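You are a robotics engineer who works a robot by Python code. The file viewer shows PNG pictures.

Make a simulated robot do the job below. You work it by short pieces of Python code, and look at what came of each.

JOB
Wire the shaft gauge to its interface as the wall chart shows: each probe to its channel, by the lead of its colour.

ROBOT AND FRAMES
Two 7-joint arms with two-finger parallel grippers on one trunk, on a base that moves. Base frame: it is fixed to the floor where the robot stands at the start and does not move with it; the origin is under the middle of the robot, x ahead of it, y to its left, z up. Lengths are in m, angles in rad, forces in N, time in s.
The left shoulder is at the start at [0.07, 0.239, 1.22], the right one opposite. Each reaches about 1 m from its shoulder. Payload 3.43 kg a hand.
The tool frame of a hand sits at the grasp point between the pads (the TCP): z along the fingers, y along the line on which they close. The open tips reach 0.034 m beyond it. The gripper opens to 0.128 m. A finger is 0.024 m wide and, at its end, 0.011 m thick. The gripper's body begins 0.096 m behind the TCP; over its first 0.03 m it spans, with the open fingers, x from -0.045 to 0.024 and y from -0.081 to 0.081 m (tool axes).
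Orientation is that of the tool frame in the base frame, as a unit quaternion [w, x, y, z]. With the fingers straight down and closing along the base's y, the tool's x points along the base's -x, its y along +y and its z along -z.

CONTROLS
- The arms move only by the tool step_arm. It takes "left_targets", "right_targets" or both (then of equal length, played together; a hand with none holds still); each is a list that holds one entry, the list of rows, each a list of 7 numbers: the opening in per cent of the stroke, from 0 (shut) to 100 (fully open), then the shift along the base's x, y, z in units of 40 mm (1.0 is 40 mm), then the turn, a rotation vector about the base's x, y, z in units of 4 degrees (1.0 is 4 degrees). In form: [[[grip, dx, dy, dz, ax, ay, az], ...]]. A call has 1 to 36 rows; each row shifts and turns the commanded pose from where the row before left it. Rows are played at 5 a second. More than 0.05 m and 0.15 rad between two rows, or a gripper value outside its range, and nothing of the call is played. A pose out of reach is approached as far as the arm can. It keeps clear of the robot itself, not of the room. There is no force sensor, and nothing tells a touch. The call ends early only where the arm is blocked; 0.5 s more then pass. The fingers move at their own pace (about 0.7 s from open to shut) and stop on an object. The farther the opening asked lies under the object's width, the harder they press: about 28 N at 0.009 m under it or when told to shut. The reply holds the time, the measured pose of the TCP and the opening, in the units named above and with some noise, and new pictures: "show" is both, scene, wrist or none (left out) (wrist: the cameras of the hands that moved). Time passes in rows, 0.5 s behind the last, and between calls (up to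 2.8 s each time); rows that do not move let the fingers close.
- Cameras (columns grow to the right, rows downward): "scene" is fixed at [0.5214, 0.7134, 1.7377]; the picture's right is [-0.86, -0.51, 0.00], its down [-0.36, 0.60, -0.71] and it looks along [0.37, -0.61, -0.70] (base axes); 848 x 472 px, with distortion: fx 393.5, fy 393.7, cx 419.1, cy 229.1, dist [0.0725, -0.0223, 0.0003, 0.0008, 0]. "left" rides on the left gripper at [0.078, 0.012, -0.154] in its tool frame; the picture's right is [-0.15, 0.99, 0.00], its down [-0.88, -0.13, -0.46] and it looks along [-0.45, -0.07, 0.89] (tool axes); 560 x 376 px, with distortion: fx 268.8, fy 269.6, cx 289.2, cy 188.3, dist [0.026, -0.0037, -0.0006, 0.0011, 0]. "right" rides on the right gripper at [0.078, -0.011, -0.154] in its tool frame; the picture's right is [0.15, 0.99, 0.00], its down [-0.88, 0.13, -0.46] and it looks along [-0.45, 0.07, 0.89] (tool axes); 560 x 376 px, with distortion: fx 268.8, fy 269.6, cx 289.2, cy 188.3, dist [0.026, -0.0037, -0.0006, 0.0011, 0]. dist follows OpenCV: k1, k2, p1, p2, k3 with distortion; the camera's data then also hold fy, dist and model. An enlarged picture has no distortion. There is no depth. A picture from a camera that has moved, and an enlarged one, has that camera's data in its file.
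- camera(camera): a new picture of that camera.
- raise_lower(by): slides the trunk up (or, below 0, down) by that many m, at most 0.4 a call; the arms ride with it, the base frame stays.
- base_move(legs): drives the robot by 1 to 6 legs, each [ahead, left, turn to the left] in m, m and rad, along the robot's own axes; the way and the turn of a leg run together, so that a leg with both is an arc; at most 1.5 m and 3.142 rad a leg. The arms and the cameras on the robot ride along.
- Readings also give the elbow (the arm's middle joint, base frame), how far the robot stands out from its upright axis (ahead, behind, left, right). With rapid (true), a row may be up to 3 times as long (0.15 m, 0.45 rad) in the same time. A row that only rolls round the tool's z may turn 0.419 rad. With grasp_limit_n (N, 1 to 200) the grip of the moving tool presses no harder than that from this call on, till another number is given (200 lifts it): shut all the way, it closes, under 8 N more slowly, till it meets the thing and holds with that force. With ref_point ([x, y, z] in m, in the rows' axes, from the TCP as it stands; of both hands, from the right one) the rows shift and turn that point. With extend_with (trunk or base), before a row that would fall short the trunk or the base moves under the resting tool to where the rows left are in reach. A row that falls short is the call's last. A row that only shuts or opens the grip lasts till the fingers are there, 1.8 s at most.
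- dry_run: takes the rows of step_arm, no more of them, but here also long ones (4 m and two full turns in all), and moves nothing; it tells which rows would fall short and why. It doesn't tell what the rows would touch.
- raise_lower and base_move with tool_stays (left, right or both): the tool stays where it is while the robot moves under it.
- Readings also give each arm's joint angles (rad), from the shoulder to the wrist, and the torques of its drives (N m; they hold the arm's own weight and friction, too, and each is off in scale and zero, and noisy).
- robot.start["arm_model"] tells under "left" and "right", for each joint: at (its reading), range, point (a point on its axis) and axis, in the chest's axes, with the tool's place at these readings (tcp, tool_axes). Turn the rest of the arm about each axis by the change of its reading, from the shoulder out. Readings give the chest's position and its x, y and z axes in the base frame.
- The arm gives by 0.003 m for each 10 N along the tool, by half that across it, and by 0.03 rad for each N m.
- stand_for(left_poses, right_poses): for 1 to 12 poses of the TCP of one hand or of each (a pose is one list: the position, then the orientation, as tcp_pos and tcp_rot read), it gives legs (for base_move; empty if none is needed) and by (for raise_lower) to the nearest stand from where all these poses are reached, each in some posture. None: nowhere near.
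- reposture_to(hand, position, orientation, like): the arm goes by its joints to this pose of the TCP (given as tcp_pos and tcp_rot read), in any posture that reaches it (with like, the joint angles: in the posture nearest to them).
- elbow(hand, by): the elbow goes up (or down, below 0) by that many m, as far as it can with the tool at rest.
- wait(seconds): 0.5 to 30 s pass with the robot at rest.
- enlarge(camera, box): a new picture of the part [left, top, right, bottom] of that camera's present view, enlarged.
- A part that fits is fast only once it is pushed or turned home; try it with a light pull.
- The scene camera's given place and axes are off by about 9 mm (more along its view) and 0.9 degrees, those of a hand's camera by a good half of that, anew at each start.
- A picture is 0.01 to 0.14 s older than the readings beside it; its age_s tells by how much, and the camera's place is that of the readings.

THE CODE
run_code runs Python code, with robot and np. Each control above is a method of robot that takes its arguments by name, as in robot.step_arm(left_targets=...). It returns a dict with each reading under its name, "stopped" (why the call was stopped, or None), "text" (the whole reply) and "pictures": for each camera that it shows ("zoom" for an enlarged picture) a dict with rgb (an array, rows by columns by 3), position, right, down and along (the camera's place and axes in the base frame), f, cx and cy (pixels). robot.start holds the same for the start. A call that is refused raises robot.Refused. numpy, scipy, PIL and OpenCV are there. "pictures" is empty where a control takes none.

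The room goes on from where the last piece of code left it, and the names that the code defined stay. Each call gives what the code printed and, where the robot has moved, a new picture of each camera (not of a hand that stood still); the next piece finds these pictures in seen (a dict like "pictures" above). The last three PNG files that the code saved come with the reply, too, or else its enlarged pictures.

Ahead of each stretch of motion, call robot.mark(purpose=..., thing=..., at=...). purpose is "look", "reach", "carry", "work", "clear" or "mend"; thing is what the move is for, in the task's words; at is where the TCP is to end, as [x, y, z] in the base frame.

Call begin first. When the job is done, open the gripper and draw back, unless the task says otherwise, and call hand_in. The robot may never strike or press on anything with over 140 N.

Request:
begin()

```text
The code runs in /workdir/runs/start0.
time: 0.0
left_tcp_pos: [0.5669, 0.2769, 1.1267]
left_tcp_rot: [-0.001, -0.001, 1.0, 0.0]
left_finger_gap: 0.128
left_joint angles: [1.62, 0.836, -1.234, 1.868, -1.428, 1.915, -2.079]
left_joint torques: [23.43, -2.56, 7.88, 0.4, -0.15, -0.02, 0.21]
left_elbow: [0.3768, 0.5346, 1.2456]
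right_tcp_pos: [0.4967, -0.1585, 1.128]
right_tcp_rot: [-0.001, 0.0, 1.0, 0.0]
right_finger_gap: 0.128
right_joint angles: [1.656, 0.649, -1.246, 2.07, -1.326, 1.866, -1.676]
right_joint torques: [24.18, 0.61, 9.65, -1.05, 0.09, 0.24, -0.02]
right_elbow: [0.4272, -0.4716, 1.2613]
trunk travel left (down, up): [-0.7, 0.24]
robot x, y, heading: [-0.0032, -0.0018, -0.001]
stands out: [0.62, 0.299, 0.618, 0.551]
chest position: [0.0038, 0.0013, 1.2199]
chest axes: [[1.0, 0.0, -0.0042], [0.0, 1.0, -0.0004], [0.0042, 0.0004, 1.0]]
at 0 s; pictures: scene, right, left
```

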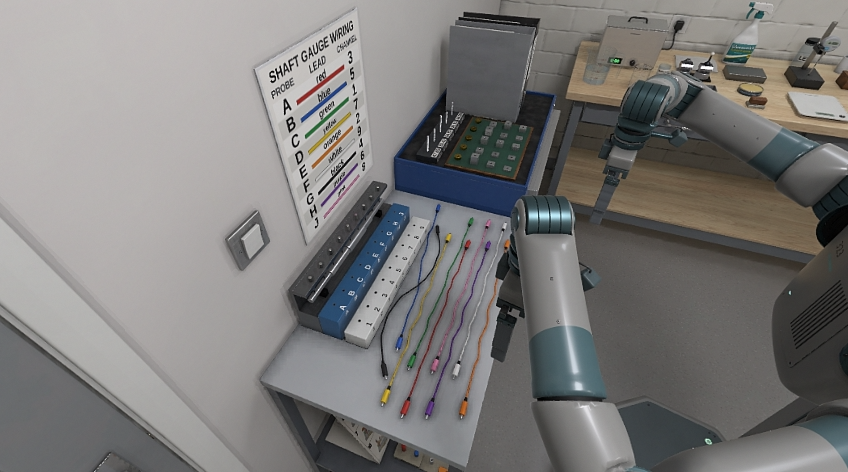

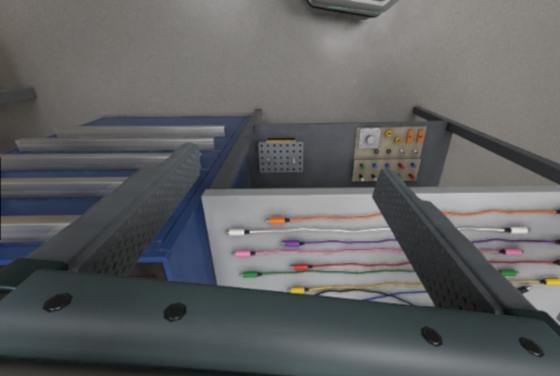

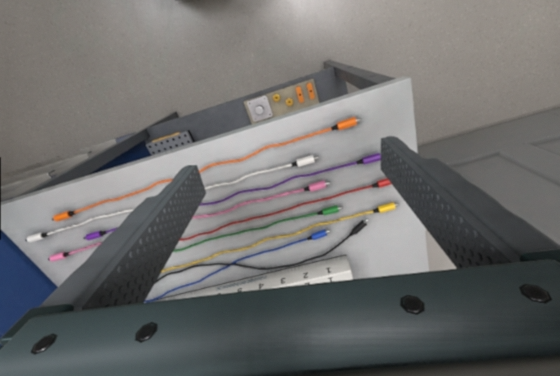

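```python
import cv2, json
from PIL import Image
print(robot.start.keys())
print({k:v for k,v in robot.start.items() if k not in ('pictures','text')})
def save(p,name):
    Image.fromarray(p['rgb']).save(name)
for k,p in robot.start['pictures'].items():
    print(k,{a:b for a,b in p.items() if a!='rgb'})
z=robot.enlarge(camera='scene',box=[240,0,400,250])
save(z['pictures']['zoom'],'chart.png')
z1=robot.enlarge(camera='scene',box=[280,170,450,360])
save(z1['pictures']['zoom'],'strips.png')
z2=robot.enlarge(camera='scene',box=[350,190,530,440])
save(z2['pictures']['zoom'],'leads.png')
print({a:b for a,b in z2['pictures']['zoom'].items() if a!='rgb'}, z2['pictures']['zoom']['rgb'].shape)
```

```text
dict_keys(['stopped', 'text', 'time', 'left_tcp_pos', 'left_tcp_rot', 'left_finger_gap', 'left_joint angles', 'left_joint torques', 'left_elbow', 'right_tcp_pos', 'right_tcp_rot', 'right_finger_gap', 'right_joint angles', 'right_joint torques', 'right_elbow', 'trunk travel left (down, up)', 'robot x, y, heading', 'stands out', 'chest position', 'chest axes', 'pictures', 'arm_model'])
{'stopped': None, 'time': 0.0, 'left_tcp_pos': [0.5669, 0.2769, 1.1267], 'left_tcp_rot': [-0.001, -0.001, 1.0, 0.0], 'left_finger_gap': 0.128, 'left_joint angles': [1.62, 0.836, -1.234, 1.868, -1.428, 1.915, -2.079], 'left_joint torques': [23.43, -2.56, 7.88, 0.4, -0.15, -0.02, 0.21], 'left_elbow': [0.3768, 0.5346, 1.2456], 'right_tcp_pos': [0.4967, -0.1585, 1.128], 'right_tcp_rot': [-0.001, 0.0, 1.0, 0.0], 'right_finger_gap': 0.128, 'right_joint angles': [1.656, 0.649, -1.246, 2.07, -1.326, 1.866, -1.676], 'right_joint torques': [24.18, 0.61, 9.65, -1.05, 0.09, 0.24, -0.02], 'right_elbow': [0.4272, -0.4716, 1.2613], 'trunk travel left (down, up)': [-0.7, 0.24], 'robot x, y, heading': [-0.0032, -0.0018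, -0.001], 'stands out': [0.62, 0.299, 0.618, 0.551], 'chest position': [0.0038, 0.0013, 1.2199], 'chest axes': [[1.0, 0.0, -0.0042], [0.0, 1.0, -0.0004], [0.0042, 0.0004, 1.0]], 'arm_model': {'left': {'at': [1.61967, 0.83549, -1.23447, 1.86715, -1.42698, 1.91445, -2.07869], 'range': [[-1.15192, 2.96706], [-0.40143, 2.56563], [-2.56563, 2.56563], [0.03491, 2.51327], [-2.86234, 2.86234], [-2.00713, 2.00713], [-3.00197, 3.00197]], 'point': [[0.0649, 0.1628, 0.0007], [0.0649, 0.239, 0.0007], [0.151, 0.3343, 0.0053], [0.3741, 0.536, 0.028], [0.4507, 0.4645, 0.0693], [0.5551, 0.2763, 0.1471], [0.5555, 0.2763, 0.0921]], 'axis': [[0.0, -1.0, -0.0004], [-0.053, -0.0004, 0.9986], [-0.6699, -0.7416, -0.0359], [0.2944, -0.221, -0.9298], [-0.4563, 0.8224, -0.3399], [0.8733, 0.4872, 0.0065], [-0.0072, -0.0004, 1.0]], 'slides': [False, False, False, False, False, False, False], 'tcp': [0.5568, 0.2764, -0.0889], 'tool_axes': [[-1.0, -0.0011, -0.0072], [-0.0011, 1.0, 0.0004], [0.0072, 0.0004, -1.0]]}, 'right': {'at': [1.65614, 0.65014, -1.24564, 2.06944, -1.32575, 1.86488, -1.67499], 'range': [[-1.15192, 2.96706], [-0.40143, 2.56563], [-2.56563, 2.56563], [0.03491, 2.51327], [-2.86234, 2.86234], [-2.00713, 2.00713], [-3.00197, 3.00197]], 'point': [[0.0649, -0.1638, 0.0006], [0.0649, -0.2399, 0.0005], [0.1668, -0.3177, 0.0096], [0.4223, -0.4746, 0.043], [0.464, -0.3777, 0.0821], [0.4863, -0.1598, 0.1487], [0.4867, -0.1598, 0.0937]], 'axis': [[0.0, -1.0, -0.0004], [0.0893, 0.0004, -0.996], [0.7929, -0.6053, 0.0709], [-0.2772, -0.2547, 0.9264], [0.0975, 0.9518, 0.2909], [-0.9945, 0.104, -0.0072], [0.0072, 0.0002, -1.0]], 'slides': [False, False, False, False, False, False, False], 'tcp': [0.488, -0.1598, -0.0873], 'tool_axes': [[-1.0, 0.0, -0.0072], [0.0, 1.0, 0.0002], [0.0072, 0.0002, -1.0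]]}}}
scene {'position': array([0.5214, 0.7134, 1.7377]), 'right': array([-0.8579, -0.5138,  0.    ]), 'down': array([-0.3605,  0.6019, -0.7126]), 'along': array([ 0.3661, -0.6113, -0.7016]), 'f': 393.5, 'cx': 419.1, 'cy': 229.1, 'fy': 393.7, 'dist': array([ 0.0725, -0.0223,  0.0003,  0.0008,  0.    ]), 'model': 'radial', 'age_s': 0.033}
right {'position': array([ 0.4211, -0.1705,  1.2818]), 'right': array([-0.148,  0.989, -0.002]), 'down': array([0.8804, 0.1327, 0.4554]), 'along': array([ 0.4506,  0.0656, -0.8904]), 'f': 268.8, 'cx': 289.2, 'cy': 188.3, 'fy': 269.6, 'dist': array([ 0.026 , -0.0037, -0.0006,  0.0011,  0.    ]), 'model': 'radial', 'age_s': 0.038}
left {'position': array([0.4897, 0.2879, 1.279 ]), 'right': array([0.1459, 0.9893, 0.0016]), 'down': array([ 0.8808, -0.1307,  0.4552]), 'along': array([ 0.4505, -0.065 , -0.8904]), 'f': 268.8, 'cx': 289.2, 'cy': 188.3, 'fy': 269.6, 'dist': array([ 0.026 , -0.0037, -0.0006,  0.0011,  0.    ]), 'model': 'radial', 'age_s': 0.029}
{'position': array([0.5214, 0.7134, 1.7377]), 'right': array([-0.8579, -0.5138,  0.    ]), 'down': array([-0.3605,  0.6019, -0.7126]), 'along': array([ 0.3661, -0.6113, -0.7016]), 'f': 760.6, 'cx': 384.0, 'cy': 75.5, 'age_s': 0.033} (475, 848, 3)
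at 0 s; pictures: chart.png, strips.png, leads.png
```

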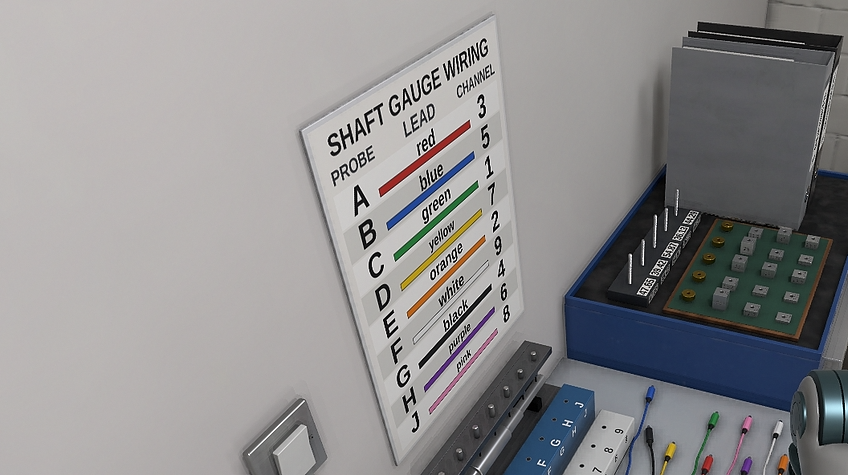

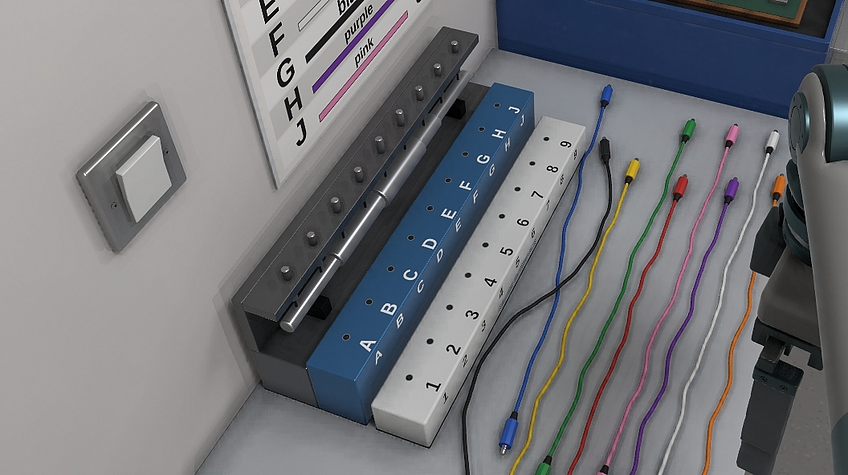

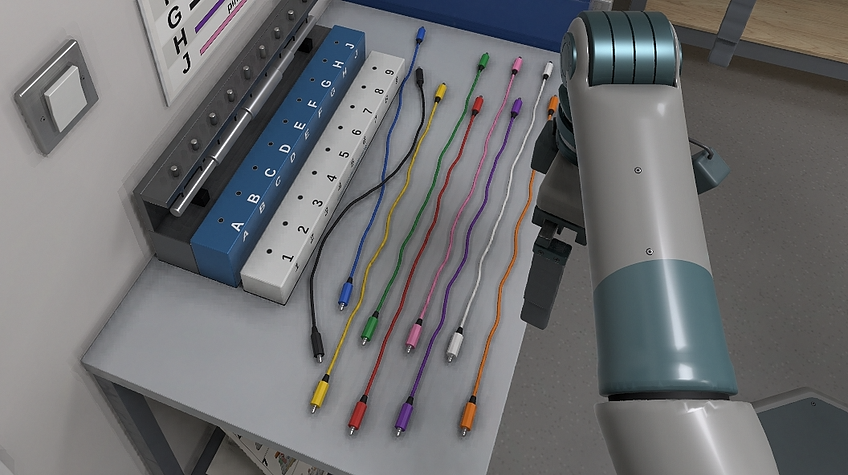

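```python
z=robot.enlarge(camera='scene',box=[260,30,390,140]); save(z['pictures']['zoom'],'a.png')
z=robot.enlarge(camera='scene',box=[280,120,400,240]); save(z['pictures']['zoom'],'b.png')
z=robot.enlarge(camera='scene',box=[365,345,490,425]); save(z['pictures']['zoom'],'c.png')
print(z['text'])
```

```text
6.11 times; it has an f, cx and cy of its own
at 0 s; pictures: a.png, b.png, c.png
```

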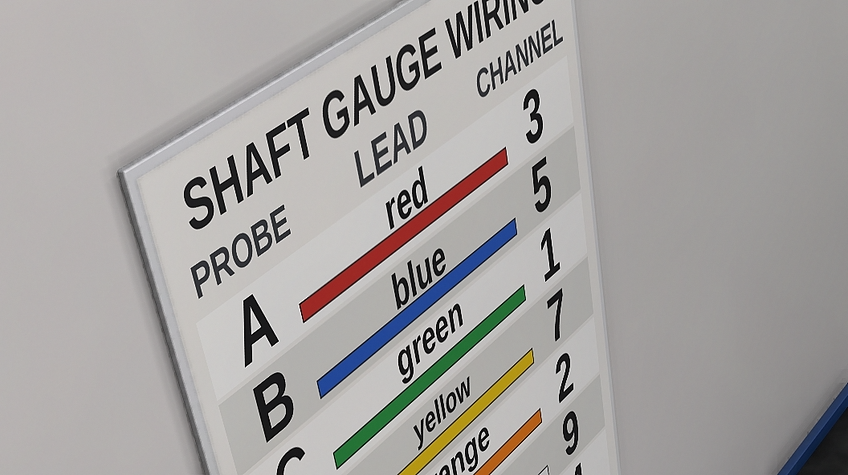

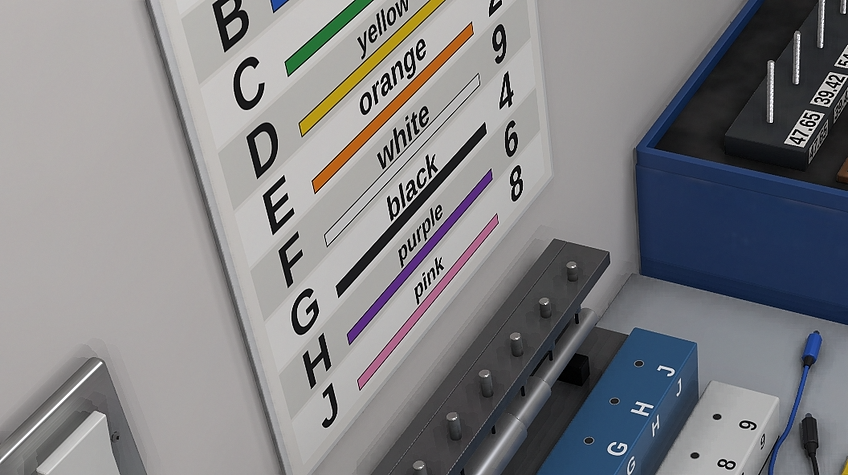

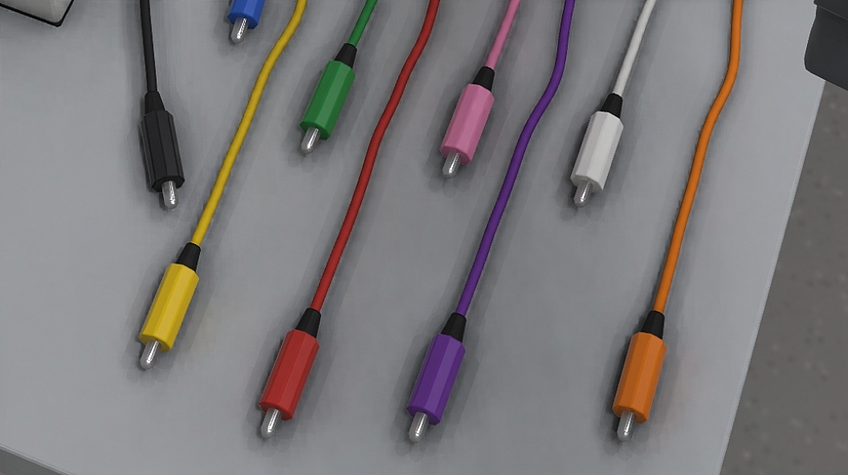

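```python
z=robot.enlarge(camera='left',box=[270,100,420,250]); save(z['pictures']['zoom'],'a.png')
z=robot.enlarge(camera='right',box=[210,200,340,310]); save(z['pictures']['zoom'],'b.png')
z=robot.enlarge(camera='scene',box=[310,280,410,355]); save(z['pictures']['zoom'],'c.png')
```

```text
at 0 s; pictures: a.png, b.png, c.png
```

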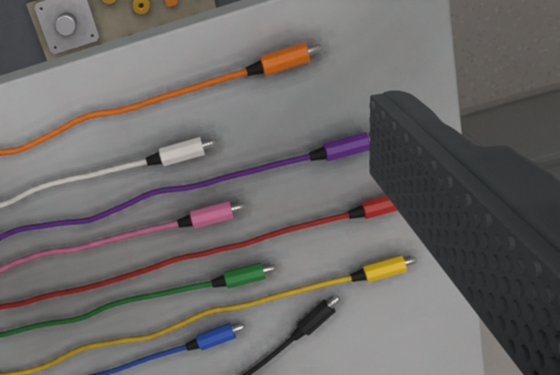

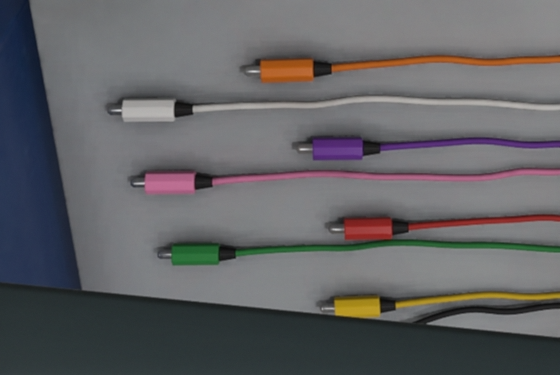

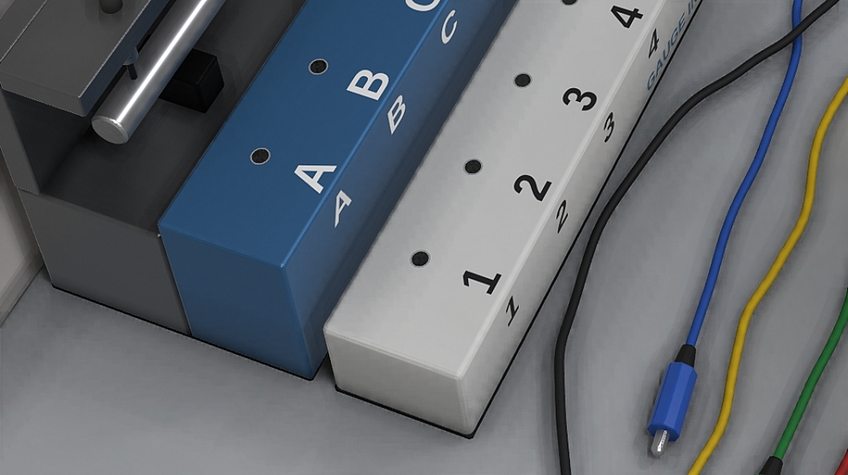

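```python
from scipy.spatial.transform import Rotation as Rot
from scipy.optimize import least_squares
np.set_printoptions(precision=4,suppress=True,linewidth=160)
def Rc(p): return np.array([p['right'],p['down'],p['along']]).T
def KD(p):
    K=np.array([[p['f'],0,p['cx']],[0,p.get('fy',p['f']),p['cy']],[0,0,1.]])
    return K,np.array(p.get('dist',np.zeros(5)),float)
def ray(p,uv):
    K,D=KD(p)
    n=cv2.undistortPoints(np.array([[uv]],float),K,D)[0,0]
    d=Rc(p)@np.array([n[0],n[1],1]); return np.array(p['position']),d/np.linalg.norm(d)
def proj(p,X):
    K,D=KD(p); X=np.atleast_2d(np.array(X,float))
    c=(X-p['position'])@Rc(p)
    return cv2.projectPoints(c,np.zeros(3),np.zeros(3),K,D)[0][:,0]
def onz(p,uv,z):
    o,d=ray(p,uv); return o+d*(z-o[2])/d[2]
def tri(obs):
    A=np.zeros((3,3));b=np.zeros(3)
    for p,uv in obs:
        o,d=ray(p,uv);M=np.eye(3)-np.outer(d,d);A+=M;b+=M@o
    X=np.linalg.solve(A,b)
    return X,[float(np.linalg.norm(np.cross(X-ray(p,uv)[0],ray(p,uv)[1]))) for p,uv in obs]
def zoom(cam,box,name=None):
    p=robot.enlarge(camera=cam,box=[int(b) for b in box])['pictures']['zoom']
    if name: save(p,name)
    return p
sN=zoom('scene',[365,345,490,425]); lN=zoom('left',[270,100,420,250]); rF=zoom('right',[210,200,340,310]); sF=zoom('scene',[410,195,530,265],'a.png')
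for nm,a,b in [('orange',(624,438),(319,49)),('white',(581,204),(213,144)),('pink',(450,175),(242,206)),('green',(308,151),(273,268)),('yellow',(146,366),(414,260)),('black',(170,206),(338,298)),('blue',(237,40),(243,327))]:
    print(nm,tri([(sN,a),(lN,b)]))
```

```text
orange (array([0.6091, 0.3869, 0.8404]), [0.003724993598693632, 0.0037249935986935477])
white (array([0.6656, 0.3136, 0.8312]), [0.0018809437668462752, 0.0018809437668461757])
pink (array([0.7154, 0.33  , 0.8331]), [0.0011497634003957019, 0.0011497634003958253])
green (array([0.7692, 0.3498, 0.8346]), [0.00040949661245925814, 0.00040949661245946565])
yellow (array([0.7738, 0.4535, 0.8418]), [0.00020779409270674256, 0.00020779409270663888])
black (array([0.8018, 0.3976, 0.8383]), [0.00014936015109140192, 0.00014936015109123113])
blue (array([0.8202, 0.3234, 0.8341]), [0.00148960992665593, 0.0014896099266558385])
at 0 s; pictures: a.png
```

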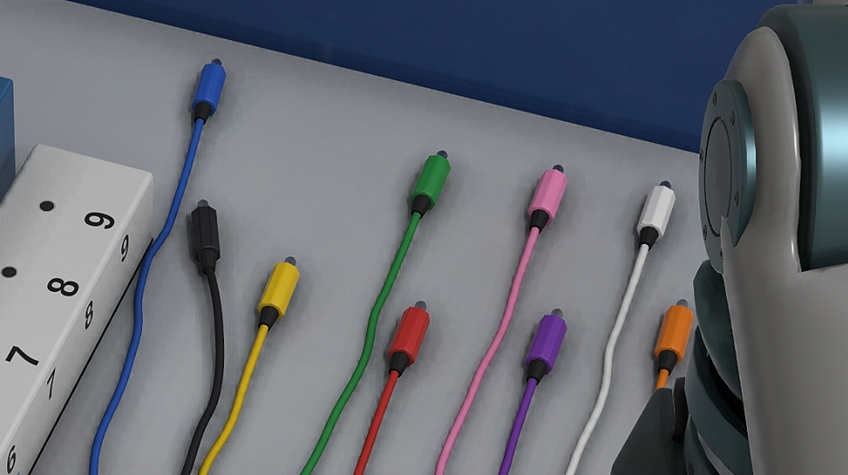

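```python
for nm,a,b in [('orange',(683,300),(240,69)),('white',(666,181),(107,109)),('pink',(558,165),(129,181)),('green',(443,151),(157,253)),('yellow',(292,257),(320,306)),('red',(422,301),(327,226)),('purple',(558,309),(292,147))]:
    print(nm,tri([(sF,a),(rF,b)]))
S0=robot.start['pictures']['scene']
sA=zoom('scene',[310,280,410,355])
print('base corners', [onz(sA,uv,0.828) for uv in [(52,285),(190,336),(311,378),(335,390),(472,437)]])
# heights from vertical edges
def vert(p,b,t,z0):
    B=onz(p,b,z0);o,d=ray(p,t)
    s=((B-o)[:2]@d[:2])/(d[:2]@d[:2]); return B,o+s*d
print(vert(sA,(472,437),(459,377),.828)); print(vert(sA,(311,378),(283,266),.828));print(vert(sA,(335,390),(325,330),.828))
print('table',[onz(S0,uv,.828) for uv in [(260,379),(467,466),(395,191),(520,215)]])
sB=zoom('scene',[290,170,450,355],'a.png')
sC=zoom('scene',[350,185,440,265],'b.png')
sD=zoom('scene',[325,235,425,315],'c.png')
```

```text
orange (array([ 0.7257, -0.1781,  0.8353]), [0.0008151590469567815, 0.0008151590469568221])
white (array([ 0.7648, -0.2525,  0.8342]), [0.000585924243815517, 0.0005859242438156479])
pink (array([ 0.8156, -0.2362,  0.8351]), [0.0016636031065832826, 0.0016636031065832258])
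green (array([ 0.8685, -0.2145,  0.838 ]), [0.002675803722224285, 0.002675803722224069])
yellow (array([ 0.8957, -0.1052,  0.8425]), [0.0019009252058816296, 0.0019009252058815535])
red (array([ 0.8298, -0.111 ,  0.8405]), [0.0005566107418982876, 0.0005566107418982399])
purple (array([ 0.7737, -0.1408,  0.8381]), [0.00023145627546750726, 0.000231456275467593])
base corners [array([1.0771, 0.3875, 0.828 ]), array([1.0124, 0.3764, 0.828 ]), array([0.9582, 0.3661, 0.828 ]), array([0.9466, 0.3653, 0.828 ]), array([0.8874, 0.3538, 0.828 ])]
(array([0.8874, 0.3538, 0.828 ]), array([0.888 , 0.3543, 0.874 ]))
(array([0.9582, 0.3661, 0.828 ]), array([0.9579, 0.3657, 0.9097]))
(array([0.9466, 0.3653, 0.828 ]), array([0.9454, 0.3639, 0.8722]))
table [array([1.0591, 0.5418, 0.828 ]), array([0.564 , 0.4548, 0.828 ]), array([ 1.1734, -0.204 ,  0.828 ]), array([ 0.7368, -0.3142,  0.828 ])]
at 0 s; pictures: a.png, b.png, c.png
```

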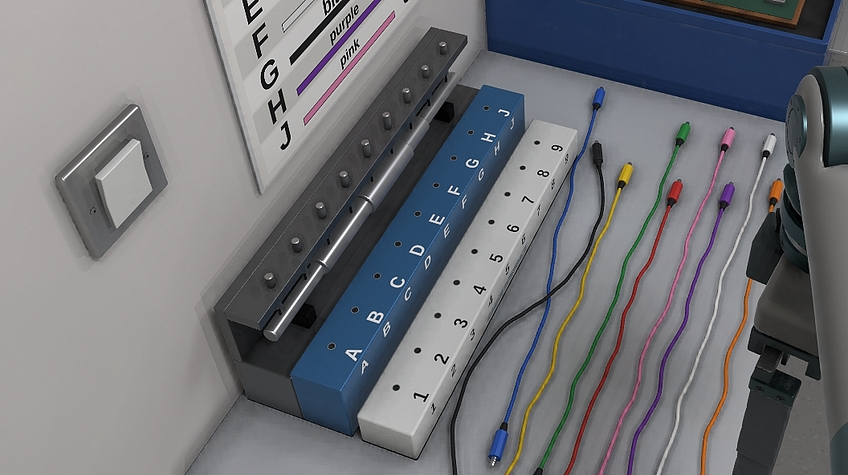

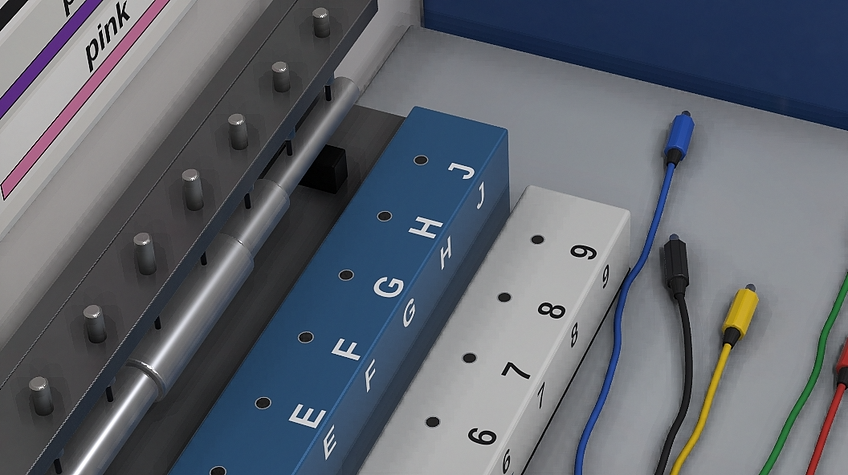

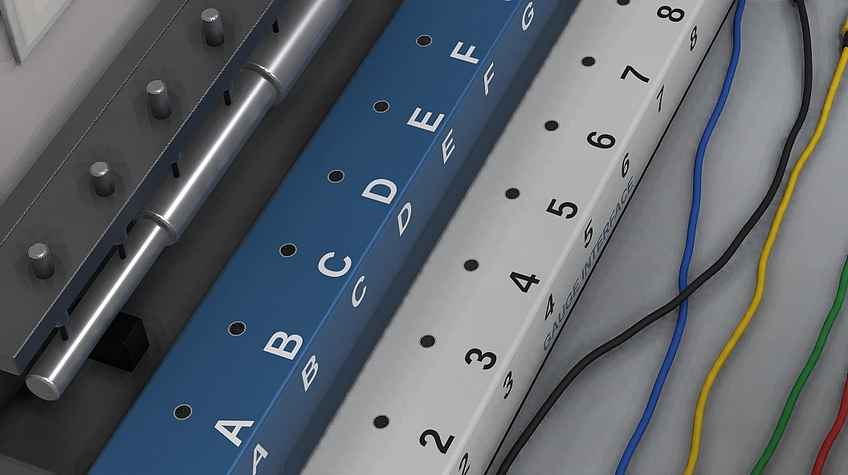

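```python
def refine_dark(p,uv,r=12):
    g=p['rgb'].astype(float).mean(2)
    u,v=int(round(uv[0])),int(round(uv[1]))
    w=g[v-r:v+r+1,u-r:u+r+1]
    return uv
blue_px={'A':(sD,(183,411.5)),'B':(sD,(237,328)),'C':(sD,(288,250)),'D':(sD,(336,176)),'E':(sD,(381,106.5)),'F':(sD,(424,40.5)),'G':(sC,(346,275)),'H':(sC,(384,216)),'J':(sC,(420.5,160))}
white_px={'1':(sA,(420,259)),'2':(sD,(381,421.5)),'3':(sD,(427.5,341)),'4':(sD,(471,265)),'5':(sD,(512.5,193)),'6':(sD,(551.5,125.5)),'7':(sD,(588,61.5)),'8':(sC,(504,297)),'9':(sC,(537.5,239.5))}
B=np.array([onz(p,uv,.910) for p,uv in blue_px.values()]);W=np.array([onz(p,uv,.874) for p,uv in white_px.values()])
print(B,np.linalg.norm(np.diff(B,axis=0),axis=1));print(W,np.linalg.norm(np.diff(W,axis=0),axis=1))
print(np.degrees(np.arctan2(*(B[-1]-B[0])[:2]*[1,-1])),np.degrees(np.arctan2(*(W[-1]-W[0])[:2]*[1,-1])))
# plug sizes
for uv in [(240,69),(259,70),(314,69),(331,68),(285,59),(285,81)]: print(onz(rF,uv,.836))
for uv in [(319,49),(309,53),(262,66),(247,71),(283,49),(288,70)]: print(onz(lN,uv,.836))
# gantry
print('gantry',vert(sB,(246,399),(215,311),.828), vert(sA,(52,285),(22,190),.828))
print([onz(sB,uv,.98) for uv in [(215,311),(262,322),(431,28),(467,36)]])
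zoom('scene',[280,255,350,335],'a.png');zoom('right',[225,205,300,260],'b.png');zoom('left',[285,105,375,175],'c.png')
```

```text
[[ 0.9973  0.3311  0.91  ]
 [ 1.0052  0.2853  0.91  ]
 [ 1.0127  0.2397  0.91  ]
 [ 1.0204  0.194   0.91  ]
 [ 1.0281  0.1485  0.91  ]
 [ 1.0358  0.1028  0.91  ]
 [ 1.0435  0.0571  0.91  ]
 [ 1.0513  0.0116  0.91  ]
 [ 1.059  -0.0339  0.91  ]] [0.0465 0.0462 0.0464 0.0461 0.0463 0.0463 0.0461 0.0462]
[[ 0.9322  0.3203  0.874 ]
 [ 0.9403  0.274   0.874 ]
 [ 0.9479  0.2282  0.874 ]
 [ 0.9557  0.1825  0.874 ]
 [ 0.9634  0.1366  0.874 ]
 [ 0.971   0.0911  0.874 ]
 [ 0.9788  0.0457  0.874 ]
 [ 0.9868 -0.0002  0.874 ]
 [ 0.9942 -0.0457  0.874 ]] [0.047  0.0464 0.0464 0.0466 0.0461 0.046  0.0466 0.0461]
9.581657003701348 9.61994232445514
[ 0.7243 -0.1778  0.836 ]
[ 0.7233 -0.1669  0.836 ]
[ 0.7179 -0.1356  0.836 ]
[ 0.7158 -0.126   0.836 ]
[ 0.7136 -0.153   0.836 ]
[ 0.7287 -0.151   0.836 ]
[0.6066 0.3887 0.836 ]
[0.6082 0.3822 0.836 ]
[0.6123 0.3513 0.836 ]
[0.6142 0.3412 0.836 ]
[0.6031 0.3655 0.836 ]
[0.6175 0.3681 0.836 ]
gantry (array([1.0778, 0.3885, 0.828 ]), array([1.0766, 0.3865, 0.9756])) (array([1.0771, 0.3875, 0.828 ]), array([1.076 , 0.3856, 0.8954]))
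[array([1.0734, 0.3884, 0.98  ]), array([1.028 , 0.3755, 0.98  ]), array([ 1.1505, -0.0572,  0.98  ]), array([ 1.1042, -0.0666,  0.98  ])]
at 0 s; pictures: a.png, b.png, c.png
```

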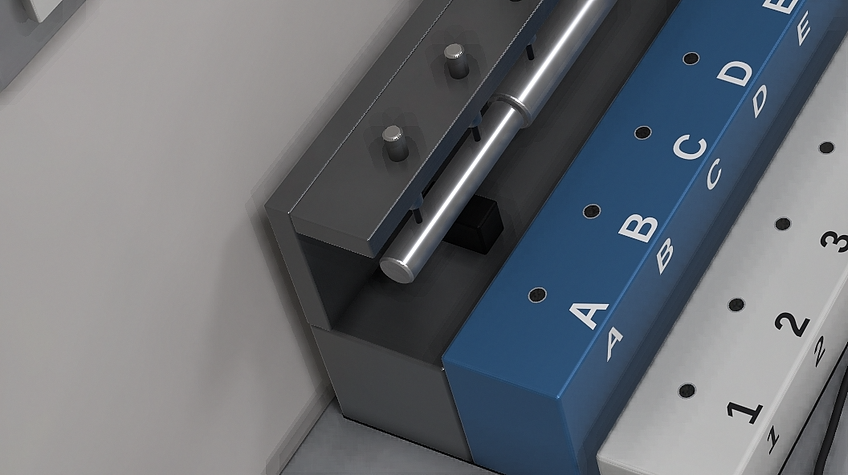

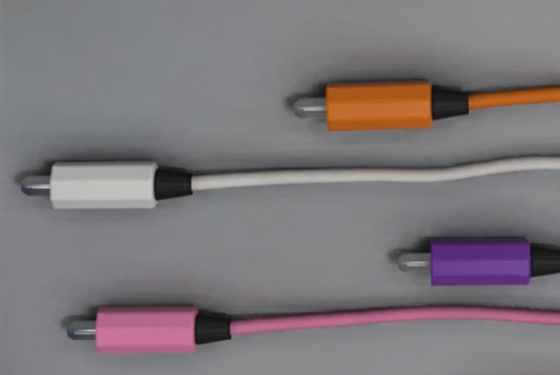

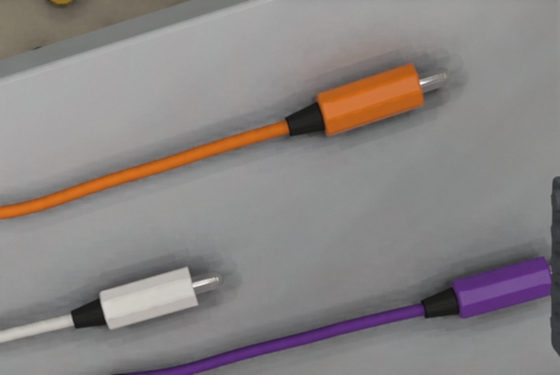

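```python
import time
AM=robot.start['arm_model']
def rv(a,t):
    a=np.array(a,float);return Rot.from_rotvec(a/np.linalg.norm(a)*t).as_matrix()
def fk(h,q,full=False):
    m=AM[h];R=np.eye(3);t=np.zeros(3);pts=[];axs=[]
    for i in range(7):
        a=np.array(m['axis'][i]);p=np.array(m['point'][i])
        pts.append(R@p+t);axs.append(R@a)
        Ri=rv(a,q[i]-m['at'][i]);t=R@(p-Ri@p)+t;R=R@Ri
    P=R@np.array(m['tcp'])+t;Rt=R@np.array(m['tool_axes']).T
    return (P,Rt,np.array(pts),np.array(axs)) if full else (P,Rt)
def ik(h,P,R,q0,wc=0.02,it=80):
    rg=np.array(AM[h]['range']);mid=rg.mean(1);hw=(rg[:,1]-rg[:,0])/2;q=np.array(q0,float)
    for k in range(it):
        p,r,pts,axs=fk(h,q,True)
        e=np.r_[P-p,0.3*Rot.from_matrix(R@r.T).as_rotvec()]
        J=np.vstack([np.cross(axs,p-pts).T,0.3*axs.T])
        Ji=J.T@np.linalg.inv(J@J.T+1e-4*np.eye(6))
        x=(q-mid)/hw; g=-x**5/hw
        dq=Ji@e+(np.eye(7)-Ji@J)@g*(0.3 if k<it-10 else 0)
        dq*=min(1,0.3/np.abs(dq).max())
        q=np.clip(q+dq,rg[:,0],rg[:,1])
    p,r=fk(h,q)
    return q,np.linalg.norm(P-p)+0.3*np.linalg.norm(Rot.from_matrix(R@r.T).as_rotvec()),np.min(np.minimum(q-rg[:,0],rg[:,1]-q))
ang=np.radians(9.6);U=np.array([np.cos(ang),np.sin(ang),0]);V=np.array([-np.sin(ang),np.cos(ang),0]);Z=np.array([0,0,1.])
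def uvz(X): X=np.array(X);return np.stack([X@U,X@V,X@Z],-1)
def xyz(u,v,z): return u*U+v*V+z*Z
print(uvz(B[[0,-1]]),uvz(W[[0,-1]]))
sL=zoom('scene',[365,325,490,425]);
tipsL={'orange':(624,438),'white':(581,204),'pink':(450,175),'green':(308,151),'yellow':(146,366),'black':(170,206),'blue':(237,40),'red':(268,435),'purple':(416,440)}
tipsR={'orange':(683,300),'white':(666,181),'pink':(558,165),'green':(443,151),'yellow':(292,257),'red':(422,301),'purple':(558,309),'black':(203,200),'blue':(217,59)}
for c in tipsL: print(c,uvz(onz(sN,tipsL[c],.835)),uvz(onz(sF,tipsR[c],.835)))
print('table',uvz([onz(S0,uv,.828) for uv in [(260,379),(467,466),(395,191),(520,215)]]))
print('box top',uvz([vert(S0,(395,191),(394,158),.828)[1]]))
for h in ('left','right'): print(fk(h,robot.start[h+'_joint angles'])[0]+robot.start['chest position'], fk(h,np.zeros(7),True)[2])
zoom('scene',[600,330,848,472],'a.png');zoom('scene',[560,60,720,230],'b.png');zoom('right',[200,0,560,200],'c.png')
```

```text
[[ 1.0386  0.1602  0.91  ]
 [ 1.0385 -0.21    0.91  ]] [[ 0.9726  0.1603  0.874 ]
 [ 0.9727 -0.2109  0.874 ]]
orange [0.6687 0.2761 0.835 ] [ 0.6864 -0.2978  0.835 ]
white [0.7098 0.1986 0.835 ] [ 0.7115 -0.375   0.835 ]
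pink [0.761  0.2061 0.835 ] [ 0.7637 -0.367   0.835 ]
green [0.8164 0.2172 0.835 ] [ 0.8194 -0.3562  0.835 ]
yellow [0.8403 0.3157 0.835 ] [ 0.8661 -0.2582  0.835 ]
black [0.8576 0.2572 0.835 ] [ 0.9187 -0.2797  0.835 ]
blue [0.8614 0.1839 0.835 ] [ 0.9469 -0.3812  0.835 ]
red [0.7888 0.3218 0.835 ] [ 0.8003 -0.2526  0.835 ]
purple [0.7384 0.304  0.835 ] [ 0.7396 -0.2707  0.835 ]
table [[ 1.1346  0.3576  0.828 ]
 [ 0.6319  0.3543  0.828 ]
 [ 1.123  -0.3968  0.828 ]
 [ 0.6741 -0.4327  0.828 ]]
box top [[ 1.1204 -0.3981  0.9709]]
[0.5606 0.278  1.1313] [[ 0.0649  0.1628  0.0007]
 [ 0.0649  0.239   0.0007]
 [ 0.0654  0.239  -0.1278]
 [ 0.0993  0.2391 -0.4275]
 [ 0.067   0.2392 -0.5354]
 [ 0.068   0.2393 -0.7643]
 [ 0.0682  0.2393 -0.8193]]
[ 0.4916 -0.1583  1.1324] [[ 0.0649 -0.1638  0.0006]
 [ 0.0648 -0.2399  0.0006]
 [ 0.0653 -0.2398 -0.128 ]
 [ 0.0993 -0.2398 -0.4277]
 [ 0.0671 -0.2397 -0.5355]
 [ 0.068  -0.2396 -0.7645]
 [ 0.0682 -0.2396 -0.8195]]
at 0 s; pictures: a.png, b.png, c.png
```

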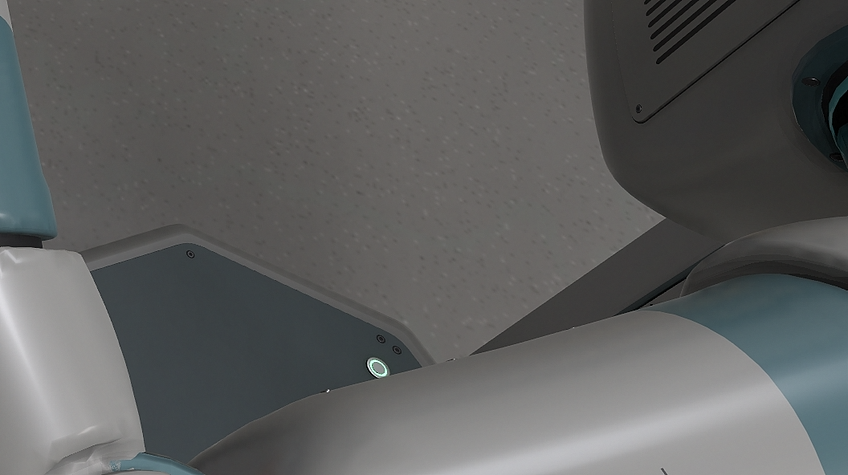

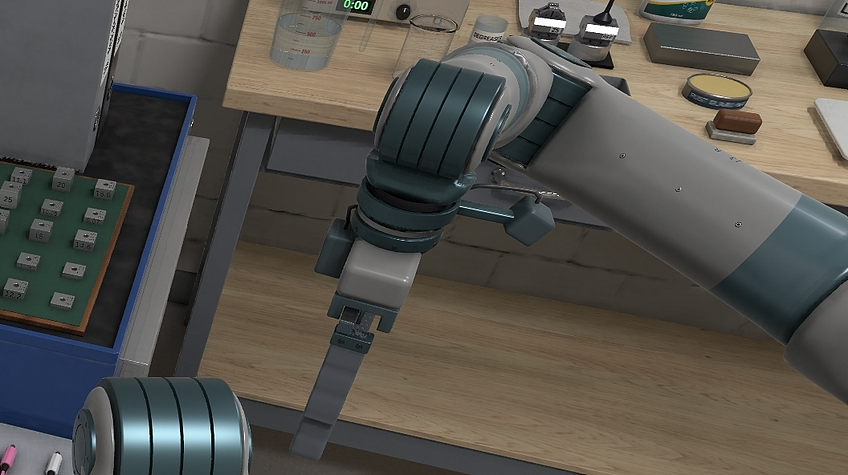

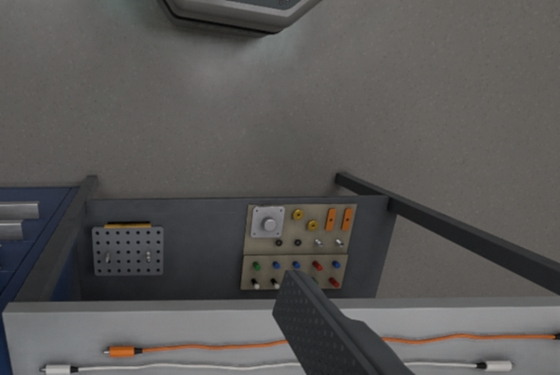

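```python
def Rpick(p,th,cam_under=True):
    # p: horizontal pin direction
    z=p*np.cos(th)-Z*np.sin(th); x=p*np.sin(th)+Z*np.cos(th)
    if cam_under: x=-x
    return np.array([x,np.cross(z,x),z]).T
def Rins(psi,th,cam_top=True):
    f=U*np.cos(psi)+V*np.sin(psi)
    z=f*np.sin(th)-Z*np.cos(th); x=f*np.cos(th)+Z*np.sin(th)
    if not cam_top: x=-x
    return np.array([x,np.cross(z,x),z]).T
def chest(ub,vb,zc,yaw=ang):
    return xyz(ub,vb,zc),rv(Z,yaw)
def ikw(h,P,R,ch,q0):
    c,Rb=ch; return ik(h,Rb.T@(P-c),Rb.T@R,q0)
def test(ub,zc,th,psi,opt=True,vb=-0.025,verbose=False):
    ch=chest(ub,vb,zc);out=[]
    for h,s in (('left',1),('right',-1)):
        q0=np.array(AM[h]['at'])
        picks=[(0.67,0.25),(0.86,0.16),(0.84,0.29),(0.71,0.175)] if s>0 else [(0.686,-0.275),(0.71,-0.35),(0.94,-0.36),(0.80,-0.23)]
        ins=[(1.0386,0.16,.93),(1.0386,-0.07,.93),(0.9726,0.16,.894),(0.9726,-0.165,.894)] if s>0 else [(1.0386,0.068,.93),(1.0386,-0.21,.93),(0.9726,0.068,.894),(0.9726,-0.21,.894)]
        for u,v in picks:
            R=Rpick(V*s,th,opt);q,e,m=ikw(h,xyz(u,v,.835)-R[:,2]*0.028,R,ch,q0);out.append((e,m))
            if verbose: print(h,'pick',u,v,q,round(e,4),round(m,2),uvz(ch[0]+ch[1]@fk(h,q,True)[2][3]))
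        for u,v,z in ins:
            R=Rins(-s*psi,th,opt);q,e,m=ikw(h,xyz(u,v,z)-R[:,2]*0.028,R,ch,q0);out.append((e,m))
            if verbose: print(h,'ins',u,v,q,round(e,4),round(m,2),uvz(ch[0]+ch[1]@fk(h,q,True)[2][3]))
    return np.array(out)
t=time.time()
for opt in (True,False):
  for ub in (0.15,0.25):
    for zc in (1.22,1.34,1.44):
        o=test(ub,zc,np.radians(55),np.radians(20),opt)
        print(opt,ub,zc,'err',round(o[:,0].max(),3),'margins',o[:,1].round(2))
print(time.time()-t)
```

```text
True 0.15 1.22 err 0.0 margins [0.37 0.36 0.4  0.38 0.49 0.31 0.31 0.17 0.38 0.37 0.46 0.37 0.33 0.49 0.14 0.31]
True 0.15 1.34 err 0.016 margins [0.4  0.43 0.49 0.41 0.39 0.13 0.22 0.   0.41 0.43 0.06 0.43 0.16 0.39 0.   0.21]
True 0.15 1.44 err 0.065 margins [0.47 0.28 0.6  0.46 0.45 0.02 0.25 0.   0.47 0.51 0.11 0.48 0.14 0.45 0.   0.25]
True 0.25 1.22 err 0.0 margins [0.3  0.37 0.38 0.39 0.31 0.14 0.18 0.07 0.36 0.34 0.41 0.39 0.16 0.31 0.04 0.18]
True 0.25 1.34 err 0.057 margins [0.36 0.41 0.44 0.39 0.18 0.   0.09 0.   0.38 0.37 0.5  0.41 0.   0.18 0.   0.09]
True 0.25 1.44 err 0.099 margins [0.4  0.48 0.53 0.42 0.17 0.   0.13 0.   0.41 0.44 0.63 0.46 0.   0.17 0.   0.13]
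False 0.15 1.22 err 0.343 margins [0.   0.   0.   0.   0.5  0.35 0.28 0.2  0.   0.   0.   0.   0.38 0.5  0.17 0.28]
False 0.15 1.34 err 0.408 margins [0.   0.   0.   0.   0.34 0.16 0.13 0.01 0.   0.   0.   0.   0.19 0.33 0.   0.13]
False 0.15 1.44 err 0.407 margins [0.   0.   0.   0.   0.3  0.04 0.08 0.   0.   0.   0.   0.   0.18 0.3  0.   0.08]
False 0.25 1.22 err 0.22 margins [0.09 0.   0.   0.03 0.29 0.17 0.14 0.09 0.07 0.   0.   0.   0.19 0.29 0.06 0.14]
False 0.25 1.34 err 0.222 margins [0.08 0.   0.   0.02 0.11 0.   0.   0.   0.06 0.   0.   0.   0.   0.11 0.   0.  ]
False 0.25 1.44 err 0.256 margins [0.03 0.   0.   0.   0.03 0.   0.   0.   0.   0.   0.   0.   0.   0.03 0.   0.  ]
6.8061909675598145
at 0 s; pictures: none, as the robot has not moved
```

```python
for th in (50,58):
 for psi in (10,30):
  for ub in (0.0,0.1,0.18):
    for zc in (1.12,1.22):
        o=test(ub,zc,np.radians(th),np.radians(psi),True)
        print(th,psi,ub,zc,'err',round(o[:,0].max(),3),'margins',o[:,1].round(2))
test(0.18,1.22,np.radians(55),np.radians(30),True,verbose=True);
```

```text
50 10 0.0 1.12 err 0.128 margins [0.31 0.27 0.36 0.27 0.26 0.   0.77 0.14 0.3  0.32 0.35 0.19 0.19 0.28 0.09 0.76]
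50 10 0.0 1.22 err 0.15 margins [0.35 0.33 0.41 0.32 0.26 0.27 0.7  0.12 0.34 0.37 0.43 0.   0.1  0.05 0.03 0.69]
50 10 0.1 1.12 err 0.018 margins [0.33 0.24 0.31 0.32 0.7  0.44 0.51 0.33 0.33 0.32 0.02 0.28 0.31 0.7  0.44 0.51]
50 10 0.1 1.22 err 0.036 margins [0.35 0.32 0.38 0.33 0.57 0.41 0.35 0.29 0.35 0.35 0.   0.32 0.27 0.57 0.39 0.35]
50 10 0.18 1.12 err 0.0 margins [0.33 0.28 0.32 0.35 0.55 0.54 0.41 0.41 0.34 0.31 0.32 0.31 0.46 0.55 0.44 0.41]
50 10 0.18 1.22 err 0.0 margins [0.33 0.31 0.36 0.35 0.38 0.38 0.22 0.31 0.35 0.33 0.4  0.33 0.41 0.38 0.28 0.22]
50 30 0.0 1.12 err 0.128 margins [0.31 0.27 0.36 0.27 0.04 0.3  0.72 0.19 0.3  0.32 0.35 0.19 0.26 0.3  0.14 0.72]
50 30 0.0 1.22 err 0.156 margins [0.35 0.33 0.41 0.32 0.03 0.04 0.56 0.21 0.34 0.37 0.43 0.   0.23 0.3  0.   0.57]
50 30 0.1 1.12 err 0.018 margins [0.33 0.24 0.31 0.32 0.91 0.53 0.92 0.46 0.33 0.32 0.02 0.28 0.41 0.9  0.56 0.92]
50 30 0.1 1.22 err 0.036 margins [0.35 0.32 0.38 0.33 0.88 0.49 0.84 0.42 0.35 0.35 0.   0.32 0.37 0.87 0.53 0.84]
50 30 0.18 1.12 err 0.0 margins [0.33 0.28 0.32 0.35 0.93 0.69 0.75 0.5  0.34 0.31 0.32 0.31 0.59 0.92 0.49 0.74]
50 30 0.18 1.22 err 0.0 margins [0.33 0.31 0.36 0.35 0.82 0.55 0.61 0.33 0.35 0.33 0.4  0.33 0.54 0.82 0.32 0.61]
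58 10 0.0 1.12 err 0.123 margins [0.37 0.31 0.3  0.34 0.51 0.24 0.5  0.04 0.36 0.37 0.32 0.32 0.19 0.51 0.25 0.49]
58 10 0.0 1.22 err 0.137 margins [0.41 0.34 0.36 0.39 0.14 0.   0.36 0.   0.41 0.43 0.37 0.23 0.14 0.14 0.08 0.36]
58 10 0.1 1.12 err 0.017 margins [0.37 0.31 0.37 0.37 0.45 0.44 0.27 0.34 0.38 0.36 0.38 0.35 0.37 0.45 0.3  0.27]
58 10 0.1 1.22 err 0.029 margins [0.4  0.38 0.44 0.4  0.29 0.29 0.1  0.2  0.4  0.41 0.   0.39 0.32 0.29 0.15 0.1 ]
58 10 0.18 1.12 err 0.0 margins [0.37 0.35 0.37 0.4  0.32 0.31 0.19 0.27 0.39 0.35 0.38 0.37 0.34 0.32 0.23 0.18]
58 10 0.18 1.22 err 0.0 margins [0.39 0.39 0.42 0.41 0.14 0.14 0.01 0.12 0.4  0.38 0.45 0.4  0.19 0.14 0.07 0.01]
58 30 0.0 1.12 err 0.123 margins [0.37 0.31 0.3  0.34 0.3  0.27 0.84 0.16 0.36 0.37 0.32 0.32 0.2  0.3  0.36 0.84]
58 30 0.0 1.22 err 0.181 margins [0.41 0.34 0.36 0.39 0.04 0.19 0.68 0.15 0.41 0.43 0.37 0.23 0.13 0.3  0.14 0.68]
58 30 0.1 1.12 err 0.017 margins [0.37 0.31 0.37 0.37 0.96 0.59 0.79 0.42 0.38 0.36 0.38 0.35 0.49 0.96 0.41 0.78]
58 30 0.1 1.22 err 0.029 margins [0.4  0.38 0.44 0.4  0.92 0.56 0.72 0.25 0.4  0.41 0.   0.39 0.45 0.92 0.26 0.71]
58 30 0.18 1.12 err 0.0 margins [0.37 0.35 0.37 0.4  0.79 0.46 0.6  0.25 0.39 0.35 0.38 0.37 0.44 0.79 0.25 0.6 ]
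58 30 0.18 1.22 err 0.0 margins [0.39 0.39 0.42 0.41 0.69 0.3  0.5  0.07 0.4  0.38 0.45 0.4  0.27 0.68 0.08 0.49]
left pick 0.67 0.25 [ 1.641   0.4676 -2.1782  2.0088 -1.7674  1.6359  0.0048] 0.0 0.37 [0.6396 0.3832 1.2315]
left pick 0.86 0.16 [ 1.5423  0.152  -2.0504  1.1999 -1.7153  1.646  -0.4942] 0.0 0.36 [0.6722 0.2502 1.1952]
left pick 0.84 0.29 [ 1.5663  0.4351 -2.0582  1.4301 -1.8238  1.6115 -0.5193] 0.0 0.4 [0.6455 0.3684 1.2053]
left pick 0.71 0.175 [ 1.6374  0.2784 -2.1518  1.8043 -1.6644  1.619  -0.0389] 0.0 0.39 [0.6645 0.3055 1.2325]
left ins 1.0386 0.16 [ 1.1516  0.6785 -1.2406  1.4245 -2.1253  0.6408  0.282 ] 0.0 0.74 [0.5721 0.4589 1.0882]
left ins 1.0386 -0.07 [ 1.2468  0.2903 -1.4032  1.3211 -2.4745  0.7526  0.7459] 0.0 0.39 [0.645  0.3058 1.094 ]
left ins 0.9726 0.16 [ 0.9196  0.7371 -1.0456  1.6512 -2.3305  0.7329  0.3694] 0.0 0.53 [0.5229 0.4811 1.0312]
left ins 0.9726 -0.165 [ 1.2182  0.1612 -1.5154  1.4025 -2.698   0.8634  1.0436] 0.0 0.16 [0.6478 0.2506 1.0763]
right pick 0.686 -0.275 [ 1.6429  0.3992 -2.1706  1.9367 -1.7279  1.6259 -0.0102] 0.0 0.38 [ 0.6504 -0.4065  1.233 ]
right pick 0.71 -0.35 [ 1.6245  0.5747 -2.1453  1.9151 -1.8371  1.6455 -0.1769] 0.0 0.36 [ 0.6198 -0.4747  1.2244]
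right pick 0.94 -0.36 [ 1.4689  0.293  -1.9422  0.9054 -1.8869  1.5743 -0.8805] 0.0 0.43 [ 0.6607 -0.3594  1.1678]
right pick 0.8 -0.23 [ 1.5962  0.2469 -2.1035  1.4913 -1.6932  1.63   -0.307 ] 0.0 0.38 [ 0.6675 -0.3423  1.2164]
right ins 1.0386 0.068 [ 1.293   0.1935 -1.4831  1.2463 -2.4906  0.7396  0.8359] 0.0 0.37 [ 0.6565 -0.3153  1.108 ]
right ins 1.0386 -0.21 [ 1.1376  0.6734 -1.2148  1.4252 -2.1315  0.655   0.2712] 0.0 0.73 [ 0.5715 -0.5081  1.0835]
right ins 0.9726 0.068 [ 1.1506  0.2563 -1.4108  1.4852 -2.6949  0.8823  0.9349] 0.0 0.17 [ 0.6336 -0.3422  1.0545]
right ins 0.9726 -0.21 [ 0.9106  0.7318 -1.0299  1.6519 -2.3321  0.7422  0.3606] 0.0 0.53 [ 0.5225 -0.5303  1.0279]
at 0 s; pictures: none, as the robot has not moved
```

```python
for i in range(5):
    r=robot.camera(camera='left');p=r['pictures']['left'];print(r.keys() if i==0 else '',p['position'],p['right'],p['along'],r.get('left_tcp_pos'),r.get('left_tcp_rot'),r.get('time'))
for i in range(3):
    p=zoom('left',[270,100,420,250]);print(p['position'],p['along'],p['f'],p['cx'],p['cy'])
print(r['text'])
print([m for m in dir(robot) if not m.startswith('_')])
R0=robot.start['pictures']['right']
print('cabinet',uvz([onz(S0,uv,.97) for uv in [(394,158),(526,184),(556,95),(445,90)]]))
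print('folders',uvz(np.array(vert(S0,(515,122),(531,34),.97))),uvz(np.array(vert(S0,(446,108),(450,27),.97))))
print('drawer handles',uvz([onz(S0,uv,.93) for uv in [(538,190),(559,110)]]))
zoom('scene',[380,0,600,215],'a.png');
```

```text
dict_keys(['stopped', 'text', 'taken', 'pictures']) [0.4897 0.2879 1.279 ] [0.1459 0.9893 0.0016] [ 0.4505 -0.065  -0.8904] None None None
 [0.4897 0.2879 1.279 ] [0.1459 0.9893 0.0016] [ 0.4505 -0.065  -0.8904] None None None
 [0.4897 0.2879 1.279 ] [0.1459 0.9893 0.0016] [ 0.4505 -0.065  -0.8904] None None None
 [0.4897 0.2879 1.279 ] [0.1459 0.9893 0.0016] [ 0.4505 -0.065  -0.8904] None None None
 [0.4897 0.2879 1.279 ] [0.1459 0.9893 0.0016] [ 0.4505 -0.065  -0.8904] None None None
[0.4897 0.2879 1.279 ] [ 0.4505 -0.065  -0.8904] 676.2 140.8 220.7
[0.4897 0.2879 1.279 ] [ 0.4505 -0.065  -0.8904] 676.2 140.8 220.7
[0.4897 0.2879 1.279 ] [ 0.4505 -0.065  -0.8904] 676.2 140.8 220.7
taken
['Refused', 'start']
cabinet [[ 1.121  -0.3993  0.97  ]
 [ 0.6784 -0.4183  0.97  ]
 [ 0.6757 -1.0554  0.97  ]
 [ 1.1217 -0.9401  0.97  ]]
folders [[ 0.7882 -0.7814  0.97  ]
 [ 0.7926 -0.7809  1.2787]] [[ 1.0675 -0.7927  0.97  ]
 [ 1.0688 -0.7922  1.2662]]
drawer handles [[ 0.6393 -0.4547  0.93  ]
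 [ 0.6477 -1.0118  0.93  ]]
at 0 s; pictures: a.png
```

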